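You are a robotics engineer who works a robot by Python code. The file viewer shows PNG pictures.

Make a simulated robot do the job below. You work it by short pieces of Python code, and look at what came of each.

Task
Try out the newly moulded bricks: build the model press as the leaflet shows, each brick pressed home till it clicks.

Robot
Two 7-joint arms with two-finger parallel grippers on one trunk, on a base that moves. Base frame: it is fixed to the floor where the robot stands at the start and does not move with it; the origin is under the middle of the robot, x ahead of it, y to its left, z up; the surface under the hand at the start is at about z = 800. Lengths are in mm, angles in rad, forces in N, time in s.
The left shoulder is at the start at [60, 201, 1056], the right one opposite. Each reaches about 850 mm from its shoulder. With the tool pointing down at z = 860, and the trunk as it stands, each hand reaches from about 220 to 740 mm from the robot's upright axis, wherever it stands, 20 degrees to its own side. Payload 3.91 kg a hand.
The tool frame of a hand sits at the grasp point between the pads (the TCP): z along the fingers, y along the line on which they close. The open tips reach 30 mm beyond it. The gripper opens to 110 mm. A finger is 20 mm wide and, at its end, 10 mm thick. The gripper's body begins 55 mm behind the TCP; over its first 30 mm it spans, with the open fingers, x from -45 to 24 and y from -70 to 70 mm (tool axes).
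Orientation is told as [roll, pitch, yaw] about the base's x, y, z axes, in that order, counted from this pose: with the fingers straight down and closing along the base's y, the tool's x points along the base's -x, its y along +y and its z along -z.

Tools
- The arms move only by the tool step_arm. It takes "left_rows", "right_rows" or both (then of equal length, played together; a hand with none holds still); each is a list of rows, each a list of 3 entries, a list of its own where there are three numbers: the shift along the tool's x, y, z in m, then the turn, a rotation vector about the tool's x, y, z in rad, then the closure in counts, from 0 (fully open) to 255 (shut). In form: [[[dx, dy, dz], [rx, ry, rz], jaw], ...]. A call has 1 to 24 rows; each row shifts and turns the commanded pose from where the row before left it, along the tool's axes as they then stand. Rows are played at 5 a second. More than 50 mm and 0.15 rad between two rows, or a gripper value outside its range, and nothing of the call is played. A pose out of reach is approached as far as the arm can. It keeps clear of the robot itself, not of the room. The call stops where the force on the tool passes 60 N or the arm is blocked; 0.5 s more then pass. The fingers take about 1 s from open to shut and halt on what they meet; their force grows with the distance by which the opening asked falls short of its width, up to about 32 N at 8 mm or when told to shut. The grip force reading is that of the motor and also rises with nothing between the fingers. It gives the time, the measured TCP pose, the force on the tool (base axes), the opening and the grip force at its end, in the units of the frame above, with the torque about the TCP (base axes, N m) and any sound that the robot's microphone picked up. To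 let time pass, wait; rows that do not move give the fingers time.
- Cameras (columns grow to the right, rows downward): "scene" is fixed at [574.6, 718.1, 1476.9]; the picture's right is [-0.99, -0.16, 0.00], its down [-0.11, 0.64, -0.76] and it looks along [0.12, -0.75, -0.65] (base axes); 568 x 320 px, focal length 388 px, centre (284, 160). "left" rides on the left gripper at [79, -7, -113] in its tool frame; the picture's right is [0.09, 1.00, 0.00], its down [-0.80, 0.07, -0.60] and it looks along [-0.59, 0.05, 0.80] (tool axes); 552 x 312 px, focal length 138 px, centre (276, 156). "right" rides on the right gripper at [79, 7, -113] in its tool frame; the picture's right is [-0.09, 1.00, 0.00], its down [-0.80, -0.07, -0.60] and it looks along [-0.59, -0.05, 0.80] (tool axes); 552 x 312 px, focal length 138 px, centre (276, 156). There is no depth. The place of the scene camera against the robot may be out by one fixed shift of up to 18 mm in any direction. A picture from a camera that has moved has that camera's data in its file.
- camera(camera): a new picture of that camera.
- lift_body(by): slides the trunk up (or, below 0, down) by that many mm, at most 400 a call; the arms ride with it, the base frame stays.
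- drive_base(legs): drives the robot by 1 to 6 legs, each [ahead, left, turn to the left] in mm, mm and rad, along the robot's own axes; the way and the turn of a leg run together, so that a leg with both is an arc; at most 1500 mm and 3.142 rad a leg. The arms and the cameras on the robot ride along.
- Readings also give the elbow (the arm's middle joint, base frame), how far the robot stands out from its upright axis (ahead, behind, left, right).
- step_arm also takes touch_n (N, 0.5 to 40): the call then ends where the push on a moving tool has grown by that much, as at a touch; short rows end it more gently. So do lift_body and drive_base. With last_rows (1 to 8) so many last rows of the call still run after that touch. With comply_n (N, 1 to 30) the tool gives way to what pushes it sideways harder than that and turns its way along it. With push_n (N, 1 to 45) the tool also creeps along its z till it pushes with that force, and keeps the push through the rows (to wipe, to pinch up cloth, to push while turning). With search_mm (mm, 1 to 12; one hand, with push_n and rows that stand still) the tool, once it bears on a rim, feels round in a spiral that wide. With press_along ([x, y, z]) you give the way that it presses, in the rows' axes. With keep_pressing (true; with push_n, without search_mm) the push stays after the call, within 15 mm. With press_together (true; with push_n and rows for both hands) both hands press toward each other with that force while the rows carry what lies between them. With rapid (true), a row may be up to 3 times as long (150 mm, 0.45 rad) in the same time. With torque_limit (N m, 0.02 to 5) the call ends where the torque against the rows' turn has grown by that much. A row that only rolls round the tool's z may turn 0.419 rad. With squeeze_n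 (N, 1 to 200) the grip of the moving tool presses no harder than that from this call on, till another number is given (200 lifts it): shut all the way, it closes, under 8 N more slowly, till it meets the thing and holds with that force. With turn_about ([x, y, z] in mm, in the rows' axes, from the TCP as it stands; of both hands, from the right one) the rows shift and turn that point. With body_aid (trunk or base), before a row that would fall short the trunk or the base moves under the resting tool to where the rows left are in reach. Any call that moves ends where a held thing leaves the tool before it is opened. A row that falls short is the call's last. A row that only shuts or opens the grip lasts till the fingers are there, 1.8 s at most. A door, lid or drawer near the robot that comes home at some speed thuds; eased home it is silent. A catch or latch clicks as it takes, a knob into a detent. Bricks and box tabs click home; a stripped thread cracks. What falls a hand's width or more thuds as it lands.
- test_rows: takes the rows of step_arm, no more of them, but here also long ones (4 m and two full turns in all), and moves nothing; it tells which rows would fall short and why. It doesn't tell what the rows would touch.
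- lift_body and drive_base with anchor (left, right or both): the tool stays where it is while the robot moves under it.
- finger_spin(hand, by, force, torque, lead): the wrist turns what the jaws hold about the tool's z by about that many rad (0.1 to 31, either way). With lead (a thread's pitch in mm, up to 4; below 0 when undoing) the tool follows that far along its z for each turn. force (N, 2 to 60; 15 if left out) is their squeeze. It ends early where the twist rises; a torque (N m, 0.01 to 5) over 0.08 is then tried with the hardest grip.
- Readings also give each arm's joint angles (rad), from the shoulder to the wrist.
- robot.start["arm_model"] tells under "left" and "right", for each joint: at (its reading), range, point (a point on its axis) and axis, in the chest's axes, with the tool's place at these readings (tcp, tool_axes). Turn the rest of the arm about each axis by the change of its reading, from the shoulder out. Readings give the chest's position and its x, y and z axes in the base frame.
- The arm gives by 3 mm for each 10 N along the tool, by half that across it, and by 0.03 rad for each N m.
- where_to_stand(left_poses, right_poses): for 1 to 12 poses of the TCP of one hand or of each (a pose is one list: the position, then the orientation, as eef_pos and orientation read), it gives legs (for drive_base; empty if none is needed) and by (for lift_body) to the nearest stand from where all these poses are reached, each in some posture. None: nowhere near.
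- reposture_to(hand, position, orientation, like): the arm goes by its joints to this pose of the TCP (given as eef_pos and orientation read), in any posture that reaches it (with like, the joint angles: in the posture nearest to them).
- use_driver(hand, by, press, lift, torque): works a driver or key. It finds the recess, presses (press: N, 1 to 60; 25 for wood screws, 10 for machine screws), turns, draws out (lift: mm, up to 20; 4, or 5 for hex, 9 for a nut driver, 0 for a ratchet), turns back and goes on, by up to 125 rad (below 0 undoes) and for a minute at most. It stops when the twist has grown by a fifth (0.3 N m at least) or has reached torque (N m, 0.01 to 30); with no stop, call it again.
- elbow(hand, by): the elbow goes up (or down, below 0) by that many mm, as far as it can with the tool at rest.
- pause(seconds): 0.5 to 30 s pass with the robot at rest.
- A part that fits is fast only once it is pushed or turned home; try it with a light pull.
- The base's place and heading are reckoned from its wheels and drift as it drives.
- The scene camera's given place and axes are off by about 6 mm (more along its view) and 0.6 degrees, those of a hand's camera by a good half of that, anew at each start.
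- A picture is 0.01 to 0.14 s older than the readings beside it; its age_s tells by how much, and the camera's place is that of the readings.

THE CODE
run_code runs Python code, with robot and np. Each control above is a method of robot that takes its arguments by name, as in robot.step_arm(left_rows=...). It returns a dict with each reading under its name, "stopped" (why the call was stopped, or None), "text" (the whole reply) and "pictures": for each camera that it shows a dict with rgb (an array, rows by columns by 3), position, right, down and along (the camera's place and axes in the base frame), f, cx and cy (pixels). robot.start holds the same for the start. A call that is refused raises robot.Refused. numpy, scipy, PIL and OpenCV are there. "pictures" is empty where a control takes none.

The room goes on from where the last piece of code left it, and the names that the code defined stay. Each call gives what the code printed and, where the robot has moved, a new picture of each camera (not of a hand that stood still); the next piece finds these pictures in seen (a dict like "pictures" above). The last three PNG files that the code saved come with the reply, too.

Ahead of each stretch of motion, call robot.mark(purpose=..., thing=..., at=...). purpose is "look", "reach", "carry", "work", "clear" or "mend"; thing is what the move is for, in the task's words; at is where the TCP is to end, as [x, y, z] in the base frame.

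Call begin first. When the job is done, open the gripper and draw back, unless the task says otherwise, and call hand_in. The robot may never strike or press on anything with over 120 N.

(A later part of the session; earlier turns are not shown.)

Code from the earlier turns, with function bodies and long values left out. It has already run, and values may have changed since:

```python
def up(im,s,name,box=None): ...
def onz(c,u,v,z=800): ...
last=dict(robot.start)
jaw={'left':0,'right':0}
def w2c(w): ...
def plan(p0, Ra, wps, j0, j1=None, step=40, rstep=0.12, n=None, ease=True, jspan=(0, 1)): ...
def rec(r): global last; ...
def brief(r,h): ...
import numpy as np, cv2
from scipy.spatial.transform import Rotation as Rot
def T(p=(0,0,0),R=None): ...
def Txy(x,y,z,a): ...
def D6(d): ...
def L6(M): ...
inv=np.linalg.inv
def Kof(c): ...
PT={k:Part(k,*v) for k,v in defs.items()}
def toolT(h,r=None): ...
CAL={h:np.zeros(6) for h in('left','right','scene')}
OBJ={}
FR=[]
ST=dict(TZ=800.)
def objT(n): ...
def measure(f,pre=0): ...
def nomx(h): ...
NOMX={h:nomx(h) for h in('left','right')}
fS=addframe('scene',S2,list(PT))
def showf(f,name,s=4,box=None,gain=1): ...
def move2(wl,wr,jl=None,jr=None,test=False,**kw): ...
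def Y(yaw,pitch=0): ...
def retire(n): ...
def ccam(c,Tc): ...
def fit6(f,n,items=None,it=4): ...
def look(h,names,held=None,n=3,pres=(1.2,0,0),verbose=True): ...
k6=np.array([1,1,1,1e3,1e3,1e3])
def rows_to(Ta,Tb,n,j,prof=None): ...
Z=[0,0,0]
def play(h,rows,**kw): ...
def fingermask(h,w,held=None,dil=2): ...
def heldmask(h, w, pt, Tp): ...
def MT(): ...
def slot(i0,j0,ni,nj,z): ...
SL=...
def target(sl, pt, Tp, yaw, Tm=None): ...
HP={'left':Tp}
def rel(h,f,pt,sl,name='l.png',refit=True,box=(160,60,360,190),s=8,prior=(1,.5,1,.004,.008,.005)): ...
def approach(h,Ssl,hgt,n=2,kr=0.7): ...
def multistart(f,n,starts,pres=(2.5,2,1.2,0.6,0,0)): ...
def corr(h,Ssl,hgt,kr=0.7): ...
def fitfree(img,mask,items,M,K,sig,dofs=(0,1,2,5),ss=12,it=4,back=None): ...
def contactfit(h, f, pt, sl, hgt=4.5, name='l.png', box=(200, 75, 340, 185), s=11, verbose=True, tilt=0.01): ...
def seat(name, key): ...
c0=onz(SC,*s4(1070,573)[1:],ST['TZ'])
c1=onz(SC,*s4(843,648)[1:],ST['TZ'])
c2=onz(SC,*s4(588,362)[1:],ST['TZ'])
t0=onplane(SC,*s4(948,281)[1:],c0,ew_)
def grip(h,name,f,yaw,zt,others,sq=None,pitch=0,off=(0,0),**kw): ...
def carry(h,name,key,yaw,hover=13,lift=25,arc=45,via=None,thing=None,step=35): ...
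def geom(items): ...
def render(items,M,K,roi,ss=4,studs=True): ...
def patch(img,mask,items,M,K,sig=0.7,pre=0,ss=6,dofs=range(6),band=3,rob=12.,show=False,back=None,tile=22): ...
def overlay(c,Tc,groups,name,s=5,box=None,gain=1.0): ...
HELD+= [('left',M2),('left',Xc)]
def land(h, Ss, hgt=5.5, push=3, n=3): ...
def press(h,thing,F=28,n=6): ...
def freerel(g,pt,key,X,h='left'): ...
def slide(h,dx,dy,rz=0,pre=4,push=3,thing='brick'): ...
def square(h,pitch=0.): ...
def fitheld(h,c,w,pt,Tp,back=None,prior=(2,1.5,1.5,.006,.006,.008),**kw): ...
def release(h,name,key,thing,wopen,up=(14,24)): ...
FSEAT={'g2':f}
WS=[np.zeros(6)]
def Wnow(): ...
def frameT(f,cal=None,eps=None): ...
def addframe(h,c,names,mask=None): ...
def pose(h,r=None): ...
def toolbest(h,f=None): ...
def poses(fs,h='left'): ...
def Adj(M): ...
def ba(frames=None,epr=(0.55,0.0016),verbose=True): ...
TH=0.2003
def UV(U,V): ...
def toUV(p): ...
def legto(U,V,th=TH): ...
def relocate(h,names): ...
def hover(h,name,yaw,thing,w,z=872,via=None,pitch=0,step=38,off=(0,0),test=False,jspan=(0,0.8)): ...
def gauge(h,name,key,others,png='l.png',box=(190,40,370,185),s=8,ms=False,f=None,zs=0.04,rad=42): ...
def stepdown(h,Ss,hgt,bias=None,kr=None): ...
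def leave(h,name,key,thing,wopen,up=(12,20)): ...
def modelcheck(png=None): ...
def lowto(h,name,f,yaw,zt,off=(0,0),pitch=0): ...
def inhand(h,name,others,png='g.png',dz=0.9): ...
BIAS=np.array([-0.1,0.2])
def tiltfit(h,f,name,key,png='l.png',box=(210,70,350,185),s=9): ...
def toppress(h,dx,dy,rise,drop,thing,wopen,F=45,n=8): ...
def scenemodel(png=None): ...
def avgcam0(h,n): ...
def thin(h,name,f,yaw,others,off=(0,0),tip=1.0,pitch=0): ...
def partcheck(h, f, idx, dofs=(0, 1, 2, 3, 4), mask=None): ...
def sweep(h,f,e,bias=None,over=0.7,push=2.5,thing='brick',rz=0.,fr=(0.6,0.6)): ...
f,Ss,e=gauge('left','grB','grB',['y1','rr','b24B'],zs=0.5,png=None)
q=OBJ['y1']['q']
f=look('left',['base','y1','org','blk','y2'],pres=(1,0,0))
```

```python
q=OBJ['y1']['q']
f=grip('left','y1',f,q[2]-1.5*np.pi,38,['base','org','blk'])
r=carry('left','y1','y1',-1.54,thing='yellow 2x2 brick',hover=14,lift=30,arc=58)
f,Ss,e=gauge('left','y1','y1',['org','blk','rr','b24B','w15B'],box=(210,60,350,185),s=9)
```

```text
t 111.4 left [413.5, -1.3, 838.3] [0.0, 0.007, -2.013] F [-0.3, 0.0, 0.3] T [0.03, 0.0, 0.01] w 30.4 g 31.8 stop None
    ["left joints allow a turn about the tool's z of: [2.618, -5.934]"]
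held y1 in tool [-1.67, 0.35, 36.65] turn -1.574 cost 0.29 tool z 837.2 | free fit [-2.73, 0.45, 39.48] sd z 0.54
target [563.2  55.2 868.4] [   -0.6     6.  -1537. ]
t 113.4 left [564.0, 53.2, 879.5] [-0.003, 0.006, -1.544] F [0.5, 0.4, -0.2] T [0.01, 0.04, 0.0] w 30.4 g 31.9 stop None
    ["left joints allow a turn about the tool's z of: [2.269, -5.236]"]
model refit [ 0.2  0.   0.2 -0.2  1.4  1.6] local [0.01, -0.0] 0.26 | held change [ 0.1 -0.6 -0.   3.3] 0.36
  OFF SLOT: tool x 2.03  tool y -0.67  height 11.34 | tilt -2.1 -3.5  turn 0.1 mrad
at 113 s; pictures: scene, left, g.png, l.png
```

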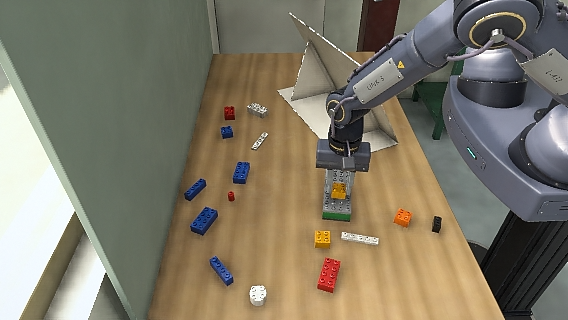

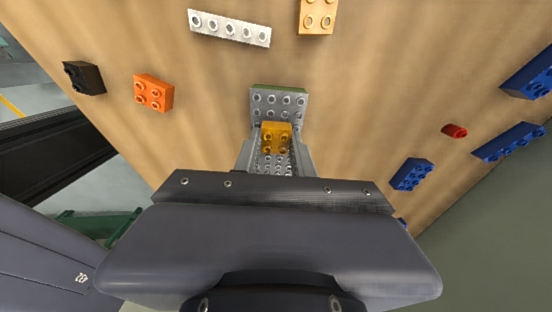

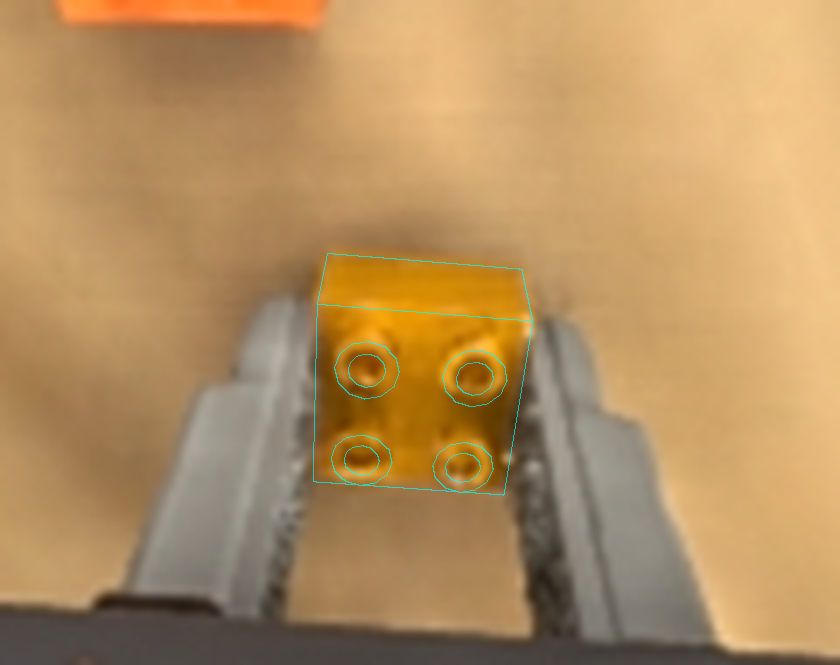

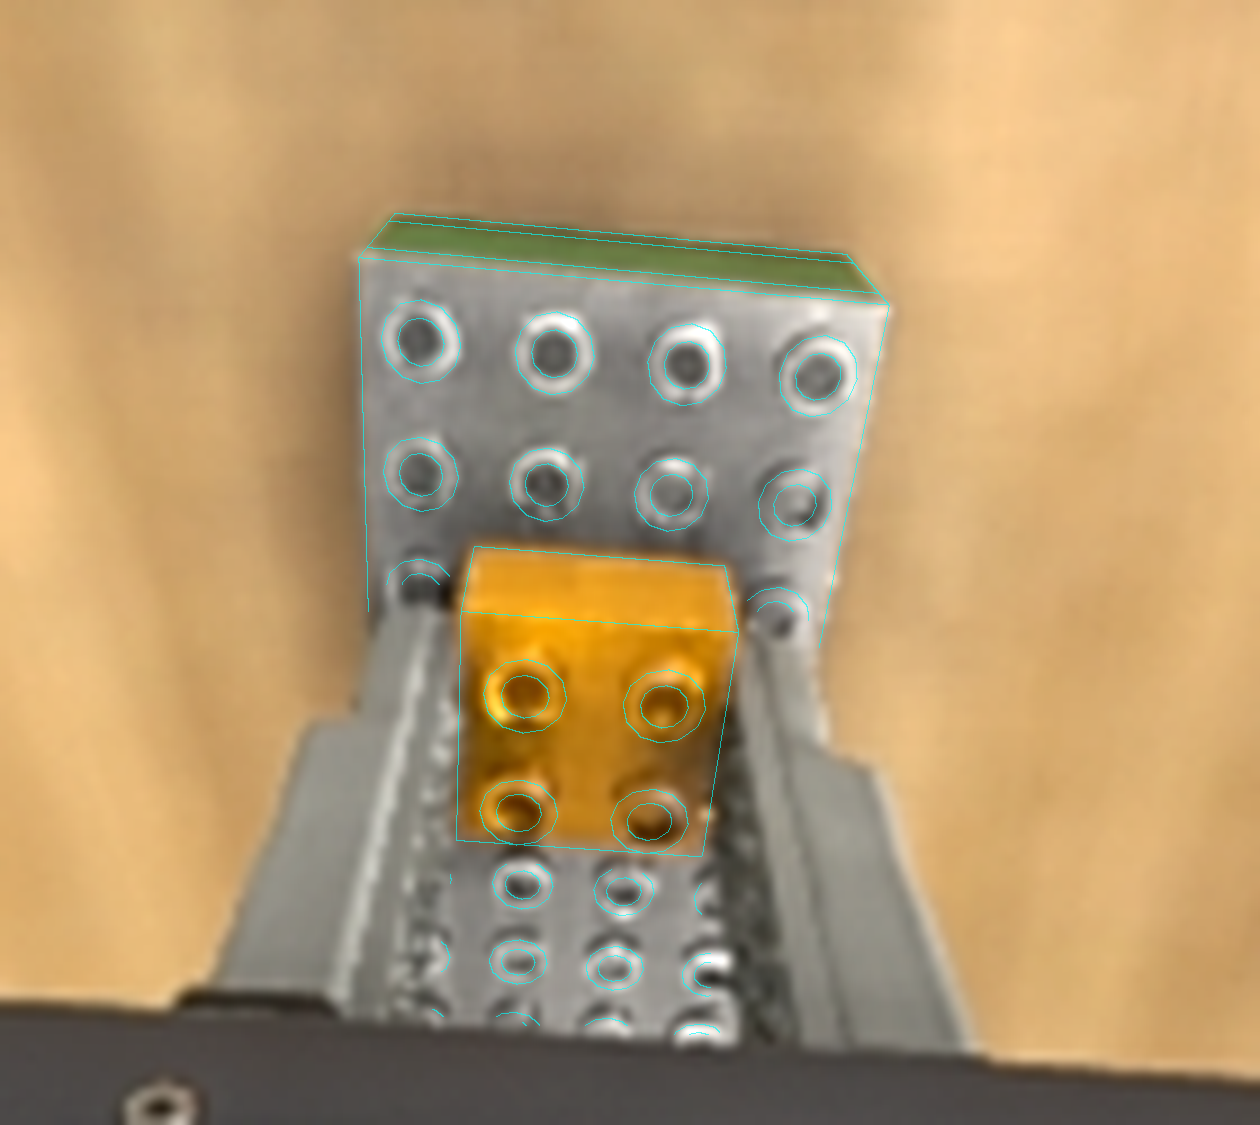

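```python
r=stepdown('left',Ss,6.8)
f,Ss,e=gauge('left','y1','y1',['org','blk','rr','b24B'],png=None)
```

```text
t 114.1 left [562.7, 50.5, 875.8] [-0.003, 0.006, -1.546] F [-0.2, 0.0, 0.2] T [0.0, -0.02, 0.01] w 30.4 g 31.8 stop None
    ["left joints allow a turn about the tool's z of: [2.443, -5.236]"]
model refit [ 0.3 -0.   0.2  0.3  1.1  2. ] local [0.01, -0.0] 0.26 | held change [-0.1 -0.1 -0.  -0.5] 0.34
  OFF SLOT: tool x -0.85  tool y -0.37  height 7.30 | tilt -1.9 -1.2  turn -2.0 mrad
at 114 s; pictures: scene, left
```

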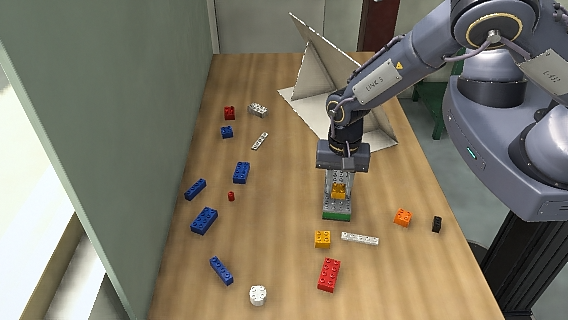

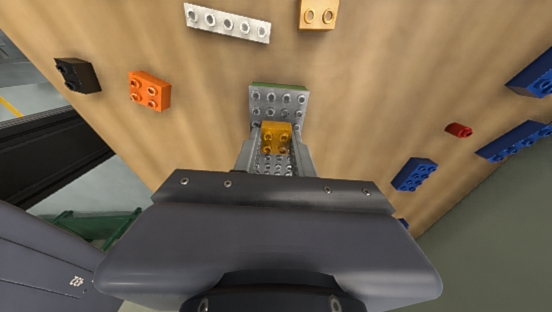

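```python
BIAS=np.array([-0.2,0.1])
r=sweep('left',f,e,thing='yellow 2x2 brick',over=0.4)
f,Ss,e=gauge('left','y1','y1',['org','blk','rr','b24B'],png=None)
```

```text
t 115.9 left [563.9, 50.7, 872.4] [-0.003, 0.006, -1.546] F [-0.2, -0.7, 2.3] T [-0.04, 0.06, 0.0] w 30.4 g 32.1 stop None
    ["left joints allow a turn about the tool's z of: [2.269, -5.236]"]
model refit [ 0.5  0.2  0.2 -0.2  1.3 -1.3] local [0.01, 0.0] 0.23 | held change [ 0.   0.1 -0.   3.7] 0.35
  OFF SLOT: tool x -0.36  tool y -0.04  height 3.79 | tilt 0.2 -2.7  turn 5.3 mrad
at 116 s; pictures: scene, left
```

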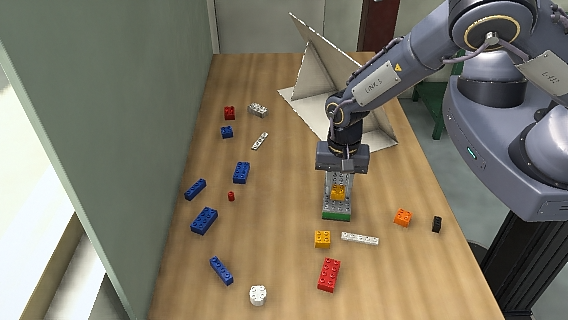

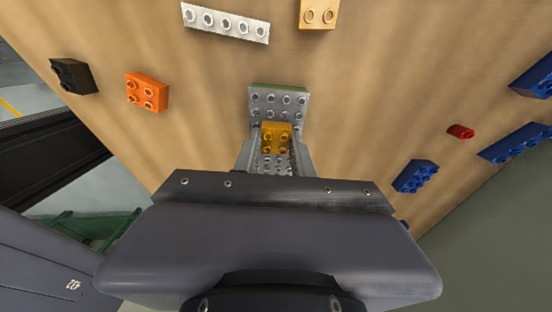

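```python
r=press('left','yellow 2x2 brick',24,6)
f,Ss,e=gauge('left','y1','y1',['org','blk','rr','b24B'],png=None); FSEAT['y1']=f
```

```text
t 117.4 left [565.0, 50.4, 869.7] [-0.003, 0.004, -1.546] F [-2.9, 0.7, 22.6] T [-0.05, 0.21, -0.03] w 30.4 g 32.1 stop None
    ["left joints allow a turn about the tool's z of: [2.269, -5.236]", 'heard: click']
mean [-2.43, 0.32, 17.94]
model refit [ 0.4 -0.2  0.3 -0.2  1.1 -3.3] local [0.01, -0.0] 0.27 | held change [-0.  -0.  -0.   0.7] 0.41
  OFF SLOT: tool x -0.40  tool y 0.11  height 0.36 | tilt 0.6 -4.2  turn 7.1 mrad
at 117 s; pictures: scene, left
```

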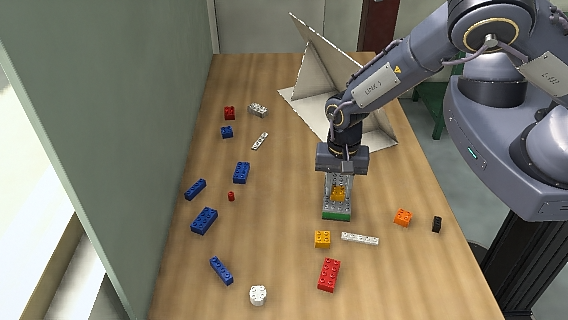

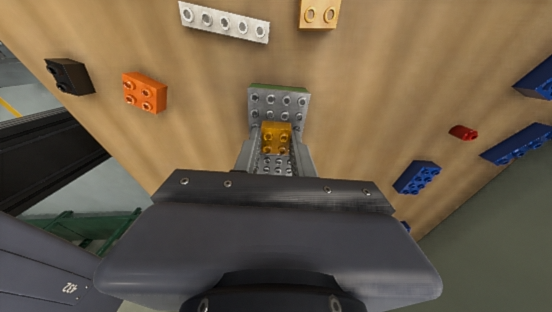

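```python
AM=robot.start['arm_model']
def fk(h,qj):
    m=AM[h]; M=np.eye(4); pts=[]
    for i in range(7):
        p=np.array(m['point'][i]); a=np.array(m['axis'][i]); a/=np.linalg.norm(a)
        pts.append((M@np.r_[p,1])[:3])
        Rm=Rot.from_rotvec(a*(qj[i]-m['at'][i])).as_matrix(); M=M@T(p-Rm@p,Rm)
    return M@T(m['tcp'],np.array(m['tool_axes']).T),np.array(pts)
def chestT(r=None):
    r=r or last; return Wnow()@T(r['chest position'],np.array(r['chest axes']).T)
for h in('left','right'):
    M,pts=fk(h,last[h+'_joint angles']); C=chestT(); print(h,(C@M)[:3,3],toolT(h)[:3,3],(C@np.r_[pts[3],1])[:3],last[h+'_elbow'])
def ik(h,Tg,q0,C):
    q=np.array(q0,float); rg=np.array(AM[h]['range']); Tc=inv(C)@Tg; sc=np.array([1,1,1,200,200,200])
    for it in range(40):
        M=fk(h,q)[0]; e=L6(inv(M)@Tc)*sc
        if np.abs(e).max()<0.3: break
        J=np.stack([L6(inv(M)@fk(h,q+np.eye(7)[i]*1e-5)[0])*sc/1e-5 for i in range(7)],1)
        dq=J.T@np.linalg.solve(J@J.T+100*np.eye(6),e); q=np.clip(q+dq*min(1,0.3/np.abs(dq).max()),rg[:,0],rg[:,1])
    return q,np.abs(e).max()
ebv=(c1-c0)/np.linalg.norm(c1-c0); ewv=(c2-c1)/np.linalg.norm(c2-c1); Wd=np.linalg.norm(c2-c1)
STP=[c0+(t0-c0)*a+ewv*Wd*b for a in np.linspace(0,1,25) for b in np.linspace(0,1,35)]
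for b in (0.1,0.9):
    ap=c0+(t0-c0)*0.85+ewv*Wd*b; bk=c1+ewv*Wd*b; STP+=[ap+(bk-ap)*a for a in np.linspace(0,1,25)]
STP=np.array(STP)
def segd(a,b,P_):
    t=np.clip((P_-a)@(b-a)/max((b-a)@(b-a),1e-9),0,1); return np.linalg.norm(P_-a-t[:,None]*(b-a),axis=1).min()
def clearance(h,qj,C):
    M,pts=fk(h,qj); M=C@M; pw=(C@np.c_[pts,np.ones(7)].T).T[:,:3]; tp=lambda *p:(M@np.r_[p,1])[:3]
    parts=dict(upper=(pw[1],pw[3],65),fore=(pw[3],pw[5],55),wrist=(pw[5],tp(0,0,-110),58),body=(tp(-10,-50,-75),tp(-10,50,-75),42),cam=(tp(40,0,-135),tp(90,0,-125),30),fing=(tp(0,0,-50),tp(0,0,25),45))
    nW=np.array([np.cos(TH),np.sin(TH),0])
    st={k:segd(a,b,STP)-r for k,(a,b,r) in parts.items()}; k=min(st,key=st.get)
    wall={k_:660+289-max(a@nW,b@nW)-r for k_,(a,b,r) in parts.items() if k_!='fing'}; kw=min(wall,key=wall.get)
    return 'stand %s %.0f, wall %s %.0f, elbow %s'%(k,st[k],kw,wall[kw],pw[3].round(0))
def simulate(h,wps,C,q0=None,n=3):
    q=np.array(q0 if q0 is not None else last[h+'_joint angles']); M=C@fk(h,q)[0]
    for p,Rm in wps:
        d=L6(inv(M)@T(p,Rm))
        for a in np.linspace(0,1,n+1)[1:]:
            q,er=ik(h,M@D6(d*a),q,C); print((M@D6(d*a))[:3,3].round(0),'err %.1f'%er,clearance(h,q,C),np.round(q,2).tolist())
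        M=T(p,Rm)
    return q
def chestat(U,V):
    x,y,a=last['robot x, y, heading']; B=Wnow()@Txy(x,y,0,a); p=UV(U,V); return Txy(p[0],p[1],0,TH)@inv(B)@chestT()
CB=chestat(-105,-200); print('chest now',toUV(chestT()[:3,3]),'at B',toUV(CB[:3,3]))
qw=OBJ['w24']['q']; yw=qw[2]-np.pi
Tw=MT()@SL['w24']
qq=simulate('right',[(np.array([800,-340,1130.]),Y(-0.1)),(np.array([qw[0],qw[1],838.]),Y(yw)),(np.array([800,-170,915.]),Y(-0.8)),(np.array([700,-45,915.]),Y(-1.25)),(Tw[:3,3]+[0,0,37],Y(-1.54))],CB)
S9=avgcam0('scene',3); SC=ccam(S9,frameT(fS)); C=chestT()
for zc in(-240,-225):
    print([ (inv(C)@np.r_[onz(SC,u,v,C[2,3]+zc),1])[:2].round(0).tolist() for u,v in((446,118),(452,140),(470,168),(495,196),(524,220))])
up(S9['rgb'],7,'s.png',(420,40,568,240))
```

```text
left [562.2  55.2 869.9] [564.1  55.7 869.6] [ 407.9  177.5 1316.5] [411.5, 176.8, 1316.1]
right [ 546.6 -405.6 1179.2] [ 549.5 -404.2 1177.2] [ 242.8 -414.3 1461. ] [242.4, -414.6, 1461.6]
chest now [-199.5 -141.2] at B [ -99.6 -202.2]
[ 704. -411. 1163.] err 0.1 stand fing 32, wall body 278, elbow [ 407. -396. 1466.] [-0.6, 0.26, -0.92, 1.63, -0.14, 1.25, -0.48]
[ 752. -376. 1146.] err 0.1 stand fing 34, wall wrist 229, elbow [ 458. -347. 1453.] [-0.55, 0.47, -0.92, 1.49, 0.04, 1.24, -0.26]
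[ 800. -340. 1130.] err 0.1 stand fing 75, wall body 166, elbow [ 503. -307. 1426.] [-0.5, 0.67, -0.91, 1.32, 0.18, 1.28, -0.01]
[ 812. -330. 1033.] err 0.3 stand body 65, wall body 147, elbow [ 544. -286. 1391.] [-0.41, 0.83, -0.86, 1.4, 0.29, 1.06, 0.07]
[ 825. -321.  935.] err 0.2 stand cam 62, wall body 127, elbow [ 588. -269. 1338.] [-0.31, 1.03, -0.8, 1.38, 0.41, 0.89, 0.15]
[ 837. -311.  838.] err 0.3 stand body 67, wall body 109, elbow [ 625. -259. 1266.] [-0.21, 1.25, -0.75, 1.27, 0.51, 0.77, 0.26]
[ 825. -264.  864.] err 0.0 stand fore 90, wall body 108, elbow [ 604. -225. 1286.] [-0.35, 1.23, -0.78, 1.32, 0.54, 0.8, 0.43]
[ 812. -217.  889.] err 0.0 stand fore 111, wall body 109, elbow [ 580. -195. 1302.] [-0.48, 1.22, -0.82, 1.35, 0.56, 0.84, 0.61]
[ 800. -170.  915.] err 0.0 stand fore 130, wall body 109, elbow [ 555. -168. 1313.] [-0.6, 1.22, -0.86, 1.35, 0.58, 0.91, 0.79]
[ 767. -128.  915.] err 0.0 stand body 127, wall body 132, elbow [ 525. -139. 1317.] [-0.73, 1.25, -0.87, 1.41, 0.64, 0.89, 0.99]
[733. -87. 915.] err 0.0 stand body 116, wall body 155, elbow [ 493. -112. 1317.] [-0.85, 1.28, -0.88, 1.46, 0.69, 0.89, 1.21]
[700. -45. 915.] err 0.0 stand body 111, wall body 179, elbow [ 459.  -89. 1314.] [-0.97, 1.32, -0.9, 1.47, 0.75, 0.9, 1.43]
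[656. -39. 900.] err 0.0 stand body 89, wall body 222, elbow [ 430.  -78. 1317.] [-1.07, 1.33, -0.87, 1.6, 0.82, 0.82, 1.52]
[611. -32. 884.] err 0.0 stand fore 75, wall body 265, elbow [ 402.  -68. 1317.] [-1.16, 1.34, -0.83, 1.7, 0.89, 0.75, 1.61]
[567. -26. 869.] err 0.0 stand wrist 62, wall body 309, elbow [ 372.  -60. 1315.] [-1.25, 1.36, -0.78, 1.79, 0.98, 0.69, 1.71]
[[157.0, -133.0], [177.0, -36.0], [175.0, 70.0], [159.0, 160.0], [132.0, 228.0]]
[[169.0, -111.0], [189.0, -17.0], [187.0, 87.0], [171.0, 175.0], [145.0, 241.0]]
at 117 s; pictures: s.png
```

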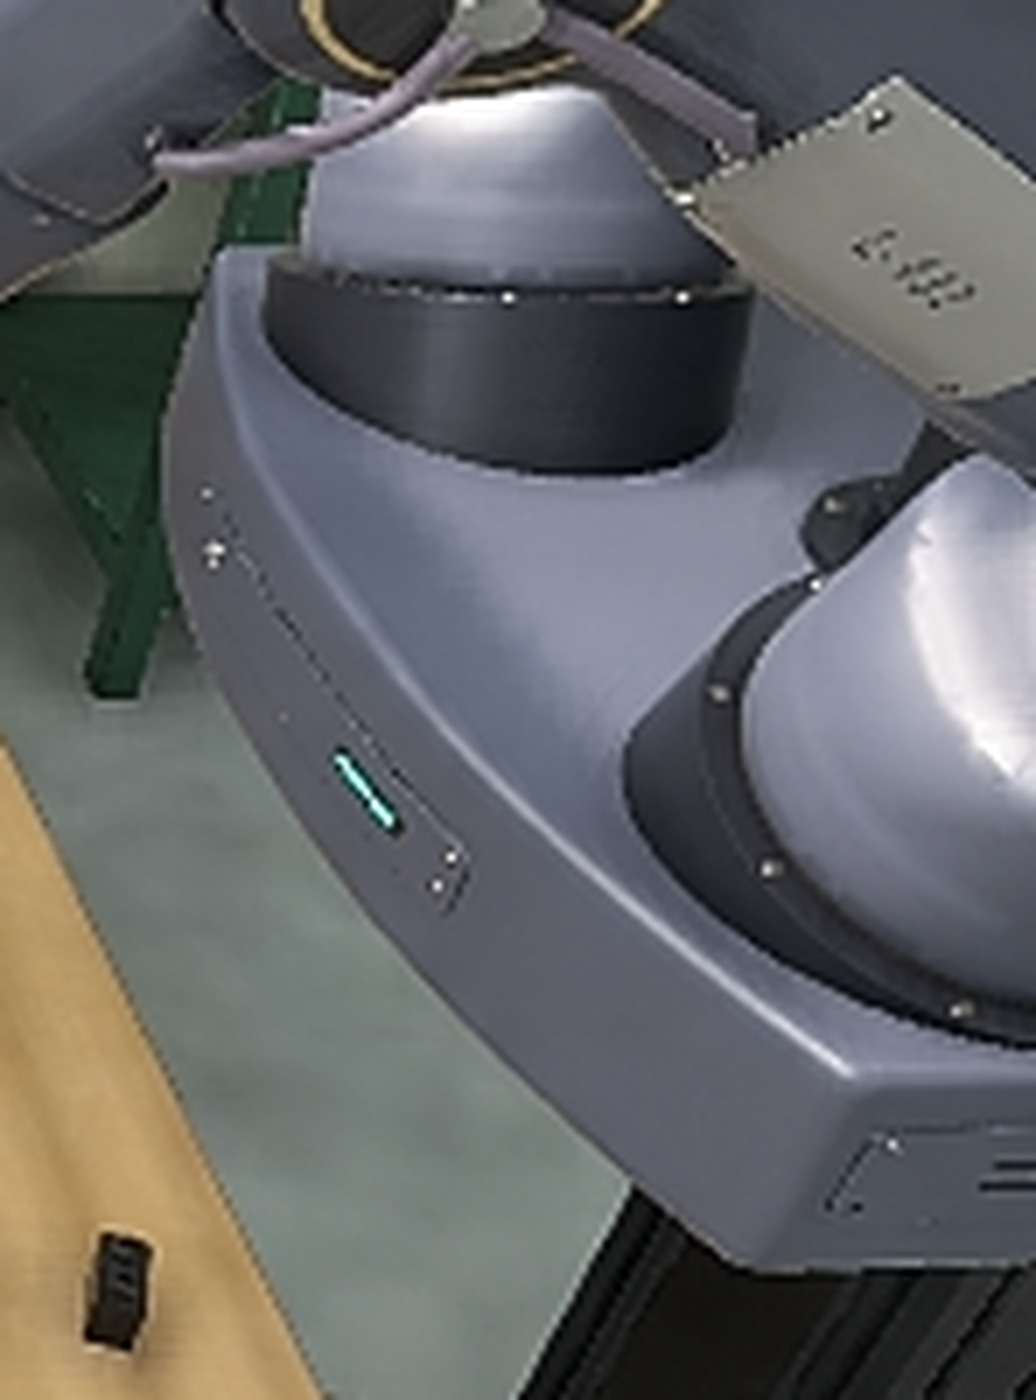

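```python
r=leave('left','y1','y1','yellow 2x2 brick',44,up=(14,30,22))
leg=legto(-105,-200); print(leg)
qw=OBJ['w24']['q']
robot.mark(purpose='reach',thing='white 2x4 brick',at=[round(qw[0]),round(qw[1]),838])
r=rec(robot.drive_base(legs=[leg])); brief(r,'left'); brief(r,'right'); print(r['robot x, y, heading'],r['chest position'])
WS.append(WS[-1].copy())
scenemodel('s.png')
f=relocate('left',['base','b24B','b14A','rr','b24A','y2'])
showf(f,'l.png',3,(40,0,552,200))
```

```text
t 119.3 left [565.4, 49.7, 936.4] [-0.005, 0.004, -1.546] F [0.2, -0.2, -0.8] T [-0.02, 0.01, 0.0] w 44.4 g 0.0 stop None
    ["left joints allow a turn about the tool's z of: [2.269, -5.236]"]
[99.5667051547768, -61.641897849291524, -0.0036624605915601405]
t 121.1 left [675.9, 7.9, 936.5] [-0.005, 0.004, -1.551] F [-0.2, 0.6, 1.0] T [-0.03, 0.03, 0.02] w 44.4 g 0.0 stop None
t 121.1 right [654.7, -452.3, 1179.0] [-0.005, -0.002, 0.689] F [-0.6, -0.9, -0.6] T [-0.01, -0.01, -0.01] w 110.1 g 0.1 stop None
[222.2, -161.6, 0.197] [227.2, -161.8, 1142.9]
model in scene picture [566.834, 21.835, 1.608] moved [1.994, -0.18, -0.001] cost 0.59
cal [ 0.9  1.9  1.6  0.8 -0.7 -0.1] [ 2.5 -1.7 -0.8 -3.2  3.2 -6.3] TZ 799.69 drift [ 0.7 -2.4  0.4  0.1 -0.6 11.7] chi2 3.3 40.3
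eps [-0.   0.1 -0.2  0.   0.2  0. ] {'base': 0.4, 'b24B': 0.17, 'b14A': 0.2, 'rr': 0.24, 'b24A': 0.33}
at 121 s; pictures: scene, right, left, s.png, l.png
```

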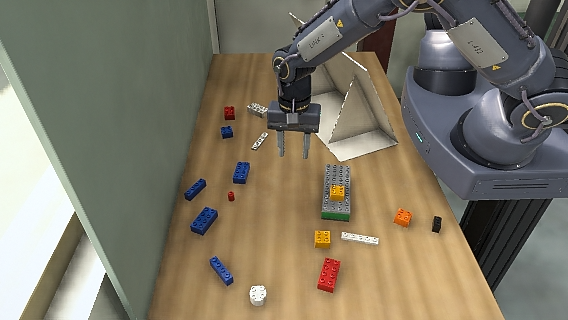

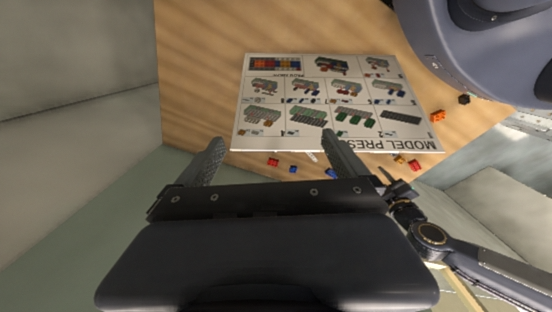

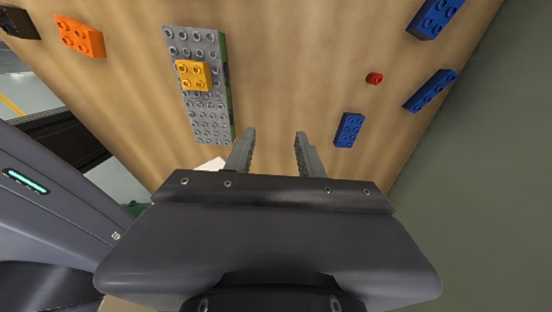

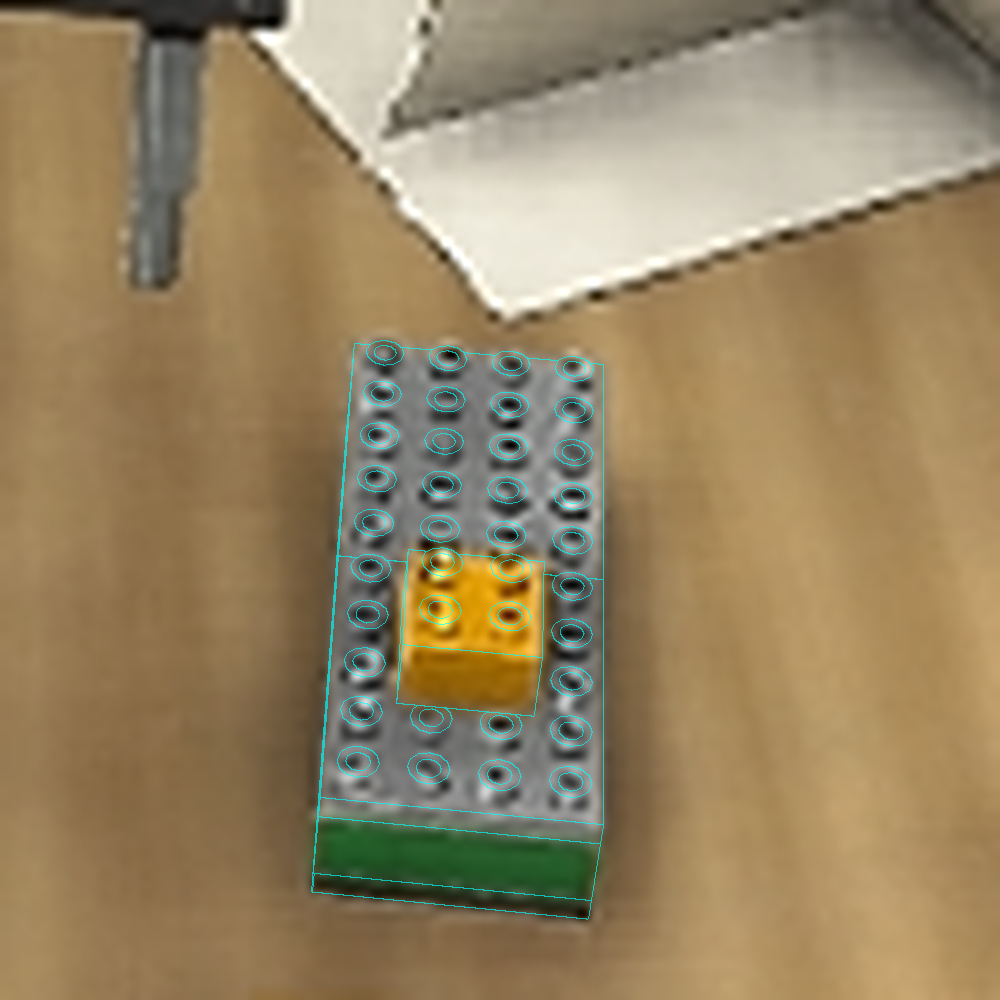

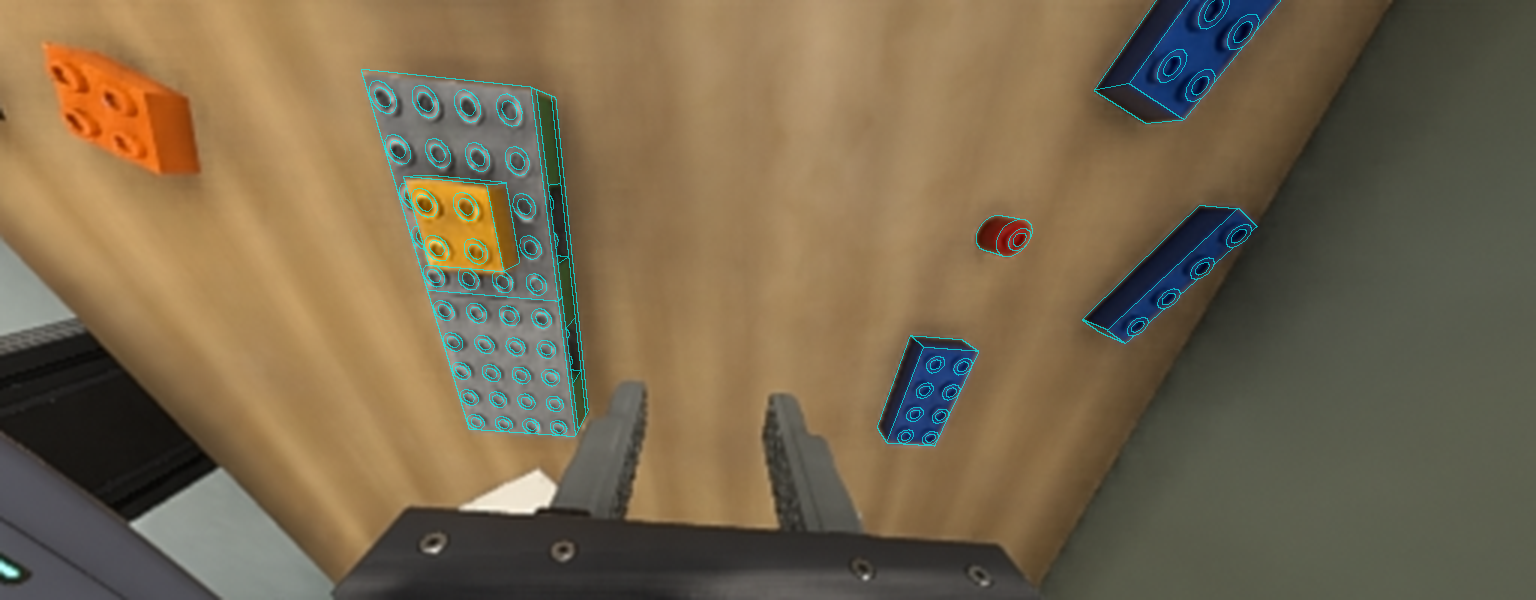

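```python
def move2(wl,wr,jl=None,jr=None,test=False,**kw):
    def mk(n):
        return (plan(*pose('left'),wl,jaw['left'],jl,n=n,rstep=0.135),plan(*pose('right'),wr,jaw['right'],jr,n=n,rstep=0.135))
    a,b=mk(None); n=max(len(a),len(b)); a,b=mk(n); assert len(a)==len(b)<=24,(len(a),len(b))
    if test: print(n,robot.test_rows(left_rows=a,right_rows=b)['text']);return
    r=rec(robot.step_arm(left_rows=a,right_rows=b,**kw))
    if jl is not None: jaw['left']=jl
    if jr is not None: jaw['right']=jr
    brief(r,'left');brief(r,'right');return r
qb=OBJ['b14B']['q']; qw=OBJ['w24']['q']; yw=qw[2]-np.pi
wl=[(np.array([720,160,940.]),Y(-0.35)),(np.array([qb[0],qb[1],895.]),Y(qb[2]-np.pi/2))]
wr=[(np.array([760,-385,1172.]),Y(0.25)),(np.array([826,-325,1095.]),Y(-0.2)),(np.array([qw[0],qw[1],965.]),Y(yw))]
simulate('right',wr,chestT(),n=2)
move2(wl,wr,w2c(86),w2c(56),test=True)
```

```text
[ 709. -416. 1177.] err 0.1 stand fing 45, wall body 272, elbow [ 409. -399. 1467.] [-0.6, 0.25, -0.92, 1.59, -0.14, 1.29, -0.53]
[ 760. -385. 1172.] err 0.1 stand fing 56, wall wrist 223, elbow [ 459. -353. 1455.] [-0.54, 0.46, -0.92, 1.42, 0.03, 1.32, -0.36]
[ 793. -355. 1134.] err 0.1 stand fing 63, wall body 182, elbow [ 498. -318. 1434.] [-0.5, 0.62, -0.91, 1.36, 0.15, 1.26, -0.15]
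[ 826. -325. 1095.] err 0.1 stand fing 97, wall body 134, elbow [ 534. -288. 1404.] [-0.45, 0.79, -0.91, 1.27, 0.27, 1.23, 0.07]
[ 832. -318. 1030.] err 0.1 stand body 81, wall body 121, elbow [ 558. -272. 1379.] [-0.41, 0.89, -0.89, 1.32, 0.35, 1.09, 0.18]
[ 837. -311.  965.] err 0.1 stand body 78, wall body 109, elbow [ 584. -259. 1345.] [-0.36, 1.02, -0.86, 1.33, 0.44, 0.98, 0.3]
21 every row is in reach
at 121 s; pictures: scene
```

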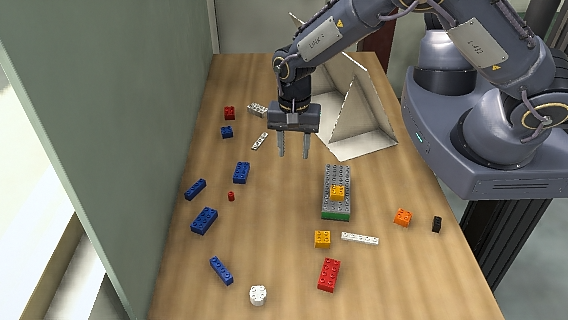

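```python
robot.mark(purpose='reach',thing='white 2x4 brick',at=[round(qw[0]),round(qw[1]),838])
r=move2(wl,wr,w2c(86),w2c(56))
print(r['right_elbow'],r['right_joint angles'],clearance('right',r['right_joint angles'],chestT()))
fr=look('right',['w24','w15A','b24B','rr'],pres=(2,1.2,0,0))
fl=look('left',['b14B','wr','red','b24A'],pres=(1,0))
showf(fr,'r.png',4,(140,40,552,200))
simulate('right',[(np.array([qw[0],qw[1],838.]),Y(yw))],chestT())
```

```text
t 126.4 left [784.4, 273.1, 895.2] [-0.003, -0.001, 0.84] F [-0.1, -0.2, -0.1] T [-0.01, -0.01, 0.01] w 85.8 g 0.0 stop None
    ["left joints allow a turn about the tool's z of: [3.84, -2.793]", "right joints allow a turn about the tool's z of: [2.967, -4.014]"]
t 126.4 right [836.9, -317.5, 964.2] [-0.002, 0.0, -0.516] F [0.1, 0.0, -0.2] T [0.0, -0.01, -0.02] w 56.0 g 0.2 stop None
    ["left joints allow a turn about the tool's z of: [3.84, -2.793]", "right joints allow a turn about the tool's z of: [2.967, -4.014]"]
[578.3, -268.0, 1347.0] [-0.347, 1.005, -0.834, 1.323, 0.403, 0.976, 0.321] stand body 80, wall body 107, elbow [ 585. -263. 1348.]
cal [ 0.9  1.9  1.5  0.8 -0.5 -0.4] [ 2.1 -1.7 -0.3 -3.6  3.4 -6.3] TZ 799.70 drift [ 0.4 -1.9  0.3  0.2 -0.4 10.5] chi2 3.4 40.5
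eps [-0.3  0.   0.4 -0.5 -1.1  0.2] {'w24': 0.32, 'w15A': 0.4}
cal [ 0.8  1.9  1.6  0.8 -0.5 -0.4] [ 2.1 -1.6 -0.3 -3.5  3.4 -6.5] TZ 799.70 drift [ 0.7 -0.   0.2  0.  -0.1  8. ] chi2 3.4 40.6
eps [-0.2  0.1  0.5  0.1 -0.6  1.5] {'b14B': 0.23, 'wr': 0.52, 'red': 0.66, 'b24A': 0.26}
[ 838. -311.  924.] err 0.0 stand cam 89, wall body 108, elbow [ 600. -261. 1325.] [-0.3, 1.08, -0.8, 1.33, 0.43, 0.89, 0.3]
[ 837. -311.  881.] err 0.0 stand body 79, wall body 108, elbow [ 615. -260. 1299.] [-0.25, 1.15, -0.76, 1.31, 0.46, 0.82, 0.28]
[ 837. -311.  838.] err 0.0 stand body 67, wall body 109, elbow [ 629. -261. 1270.] [-0.2, 1.23, -0.72, 1.28, 0.49, 0.75, 0.26]
at 126 s; pictures: scene, right, left, r.png
```

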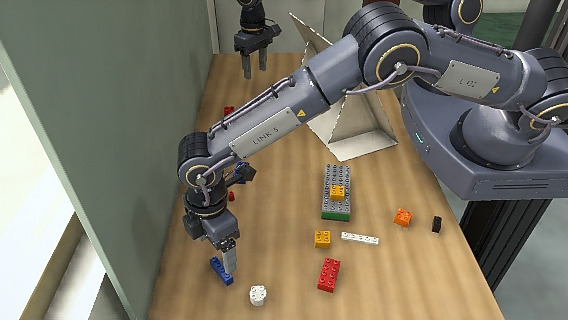

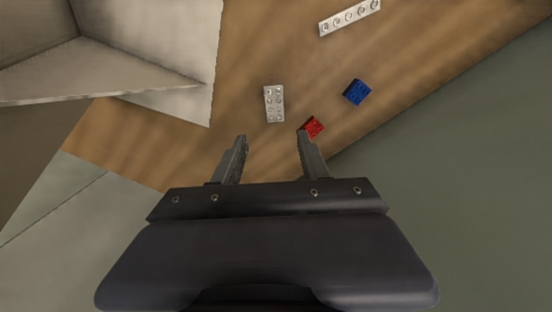

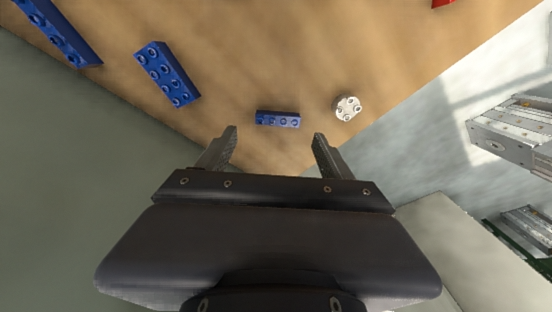

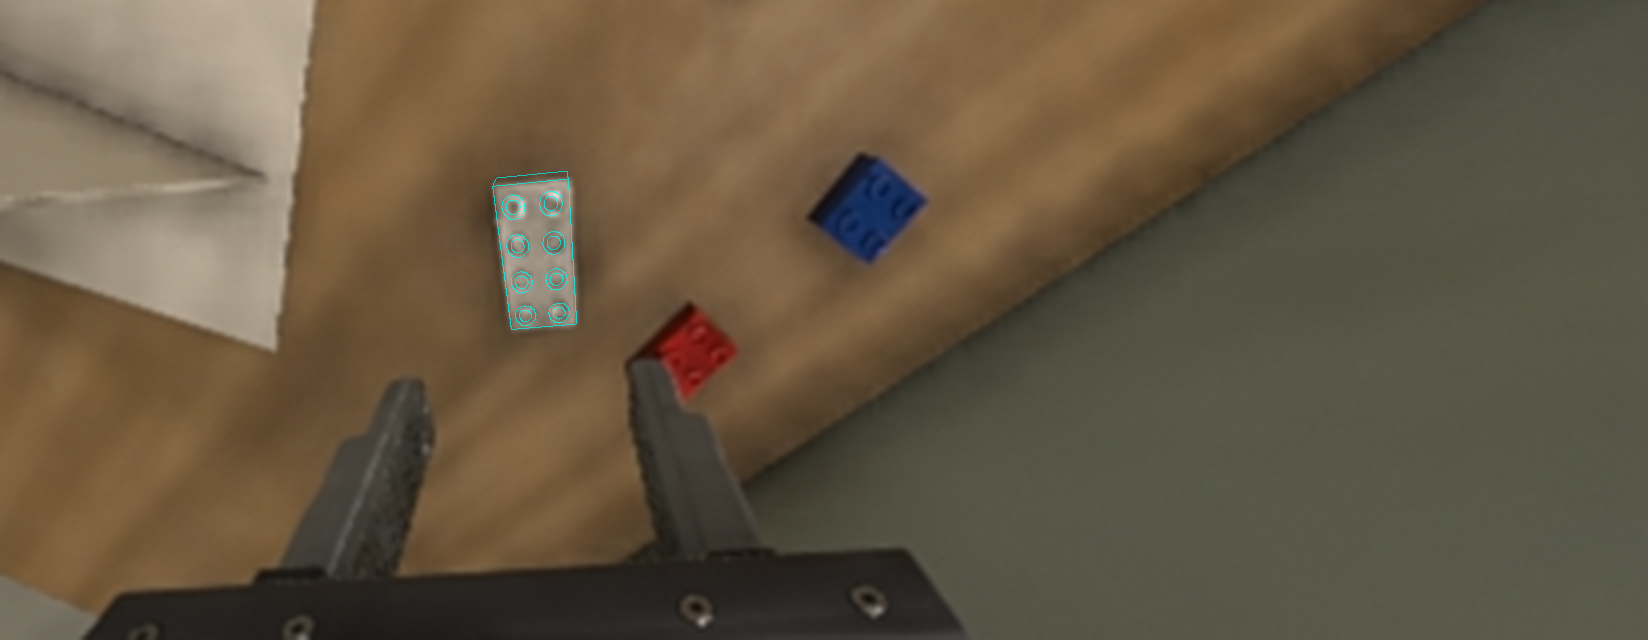

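```python
fr['obs']['sb']=None; fr['items']['sb']=list(OBJ['sb']['items']); measure(fr,1); ba(verbose=False); measure(fr); ba()
qw=OBJ['w24']['q']; yw=qw[2]-np.pi
r=hover('right','w24',yw,'white 2x4 brick',56,z=868,step=33)
print(clearance('right',r['right_joint angles'],chestT()))
fr=look('right',['w24','w15A','sb'],pres=(1.5,0.8,0,0))
showf(fr,'r.png',4,(140,20,552,200))
qw=OBJ['w24']['q']; print(qw.round(3).tolist())
fr=grip('right','w24',fr,qw[2]-np.pi,38,['w15A','sb'])
```

```text
cal [ 0.8  1.9  1.6  0.8 -0.4 -0.5] [ 2.  -1.5 -0.2 -3.2  3.4 -6.6] TZ 799.70 drift [ 0.5  0.1  0.2  0.  -0.   7.8] chi2 3.5 40.6
t 127.6 right [832.2, -319.8, 866.9] [-0.001, -0.005, -0.507] F [1.4, -0.1, 0.2] T [-0.01, 0.01, -0.01] w 56.0 g 0.0 stop None
    ["right joints allow a turn about the tool's z of: [3.142, -4.014]"]
stand body 72, wall body 113, elbow [ 618. -264. 1295.]
cal [ 0.8  1.9  1.6  0.8 -0.3 -0.7] [ 1.5 -1.1  0.1 -2.1  4.2 -6.5] TZ 799.70 drift [0.4 0.2 0.3 0.1 0.1 7.6] chi2 3.5 40.8
eps [-0.6  0.2  0.3  0.2 -1.2  0. ] {'w24': 0.41, 'w15A': 0.96, 'sb': 0.38}
[837.269, -310.612, 2.639]
t 129.5 right [832.3, -316.2, 838.8] [-0.003, -0.002, -0.511] F [0.3, 0.7, 1.2] T [0.01, 0.01, 0.0] w 30.2 g 32.4 stop None
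    ["right joints allow a turn about the tool's z of: [2.967, -4.189]"]
held w24 in tool [-0.76, -2.3, 38.22] turn 0.002 cost 0.31 tool z 838.9 | free fit [0.05, -2.3, 36.42] sd z 0.18
at 130 s; pictures: scene, right, r.png, g.png
```

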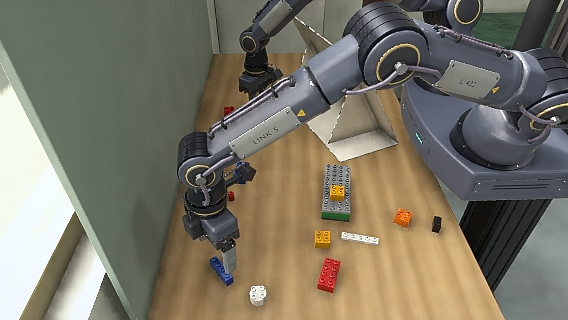

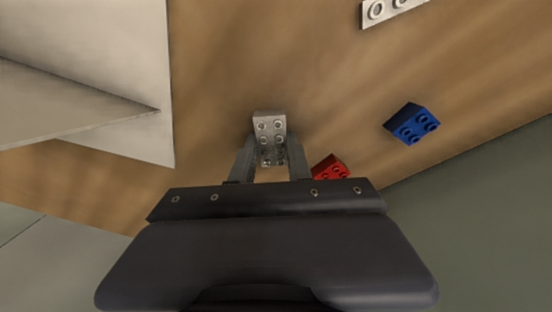

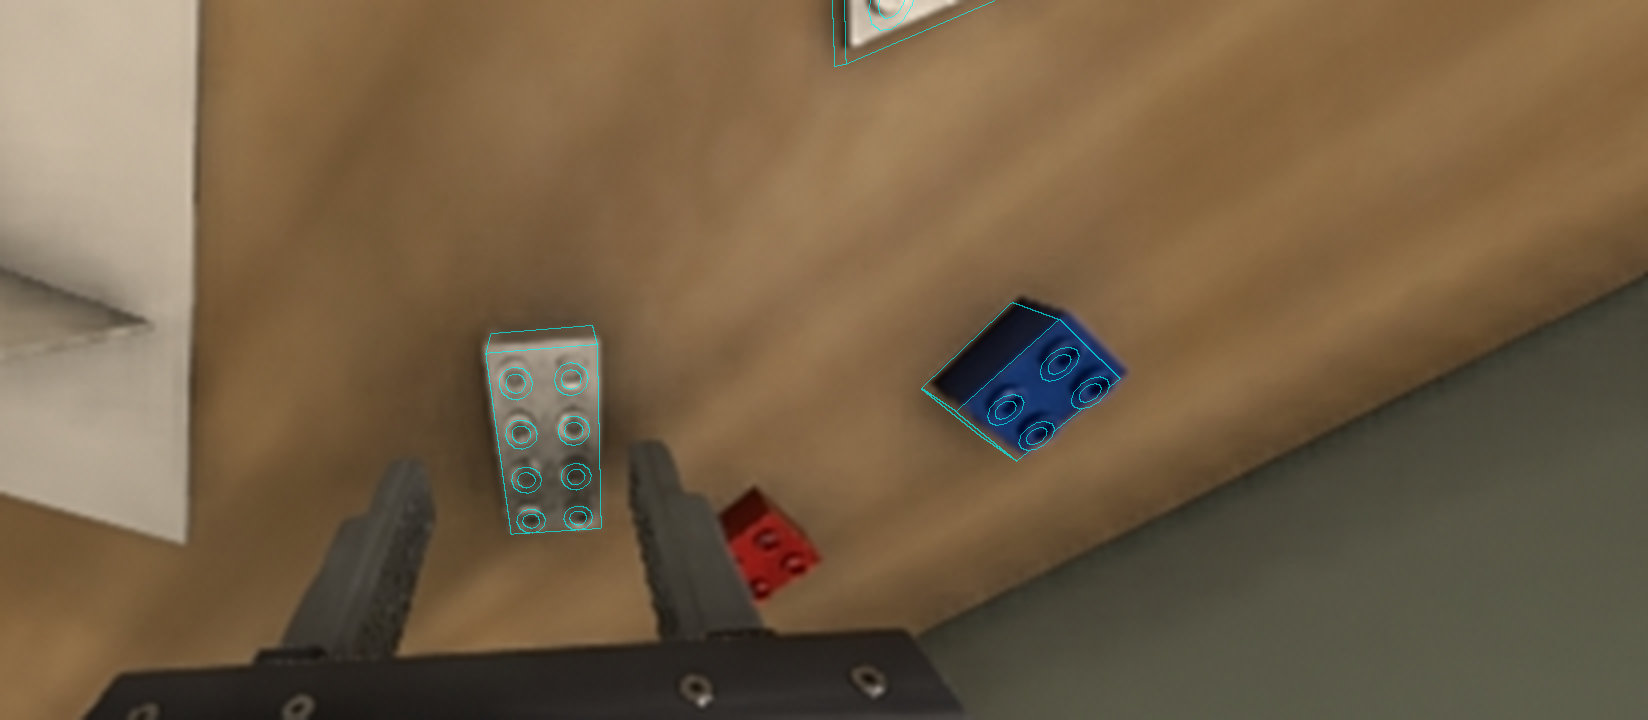

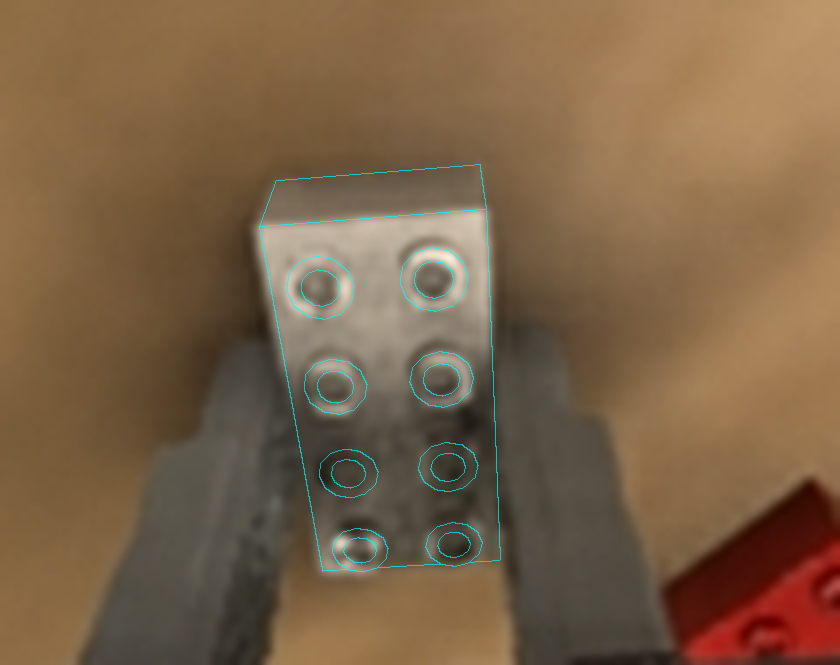

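```python
Xc=inv(NOMX['right']@D6(CAL['right']))@HP['right']; HELD.append(('right',Xc))
rf=[g for g in FR if g['h']=='right']
for pre in (2,1.5,1,0,0):
    for g in rf: measure(g,pre)
    ba(verbose=False)
ba()
for g in rf: print(g['eps']*k6,{n:(round(float(((o[1]@L6(inv(o[0])@inv(frameT(g))@objT(n))-o[2])**2).sum()),1),round(o[3],2)) for n,o in g['obs'].items() if o is not None})
Tct=NOMX['right']@D6(CAL['right']); X=Tct@Xc
Tt=frameT(fr)@inv(Tct); W=Tt@X; X=inv(Tt)@Txy(W[0,3],W[1,3],ST['TZ']+0.9,np.arctan2(W[1,0],W[0,0]))
X,cost,sd=fitheld('right',fr['c'],fr['w'],PT['w24'],X,prior=(2,2,0.05,.002,.002,.01),pres=(1,0.6,0,0,0)); print(X[:3,3].round(2).tolist(),cost,Tt[:3,3])
X2,c2,sd2=fitheld('right',fr['c'],fr['w'],PT['w24'],X,prior=(3,2,3,.002,.002,.01),pres=(0,0,0,0)); print(X2[:3,3].round(2).tolist(),c2)
HP['right']=X
showf(rf[-2],'r.png',4,(140,0,552,200))
```

```text
cal [ 0.9  1.9  1.5  0.8 -0.2 -0.7] [ 2.9 -1.1  1.1 -2.6  4.7 -6.3] TZ 799.71 drift [ 0.4  0.   0.2 -0.1  0.   6.9] chi2 3.6 40.6
[-0.2 -0.1 -0.5 -0.8  0.6 -0.4] {'g2': (7.9, 0.34), 'y1': (2.9, 0.29), 'org': (2.7, 0.28), 'blk': (2.1, 0.28), 'w15B': (0.8, 0.22), 'red': (1.3, 0.36), 'g1#22': (4.1, 0.26), 'base#24': (6.3, 0.2)}
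[-0.2 -0.3 -0.2  1.3 -0.  -0.2] {'g1': (4.4, 0.48), 'y1': (0.7, 0.41), 'org': (0.7, 0.34), 'blk': (5.0, 0.45)}
[-0.1 -0.5 -0.2  0.9  0.2 -0.5] {'w24': (9.9, 0.28), 'w15A': (5.3, 0.3), 'sb': (17.6, 0.14)}
[-0.8  0.6  1.1 -1.2 -2.1  0.3] {'w24': (18.0, 0.24), 'w15A': (5.6, 0.72), 'sb': (5.8, 0.19)}
[-0.4  0.3  0.  -0.5 -0.9  0.2] {'w15A': (4.3, 0.33), 'sb': (2.3, 0.19)}
[-0.96, -0.72, 38.09] 0.2887103936079205 [ 836.  -310.6  838.7]
[-0.29, -0.67, 36.58] 0.2799938903267562
at 130 s; pictures: r.png
```

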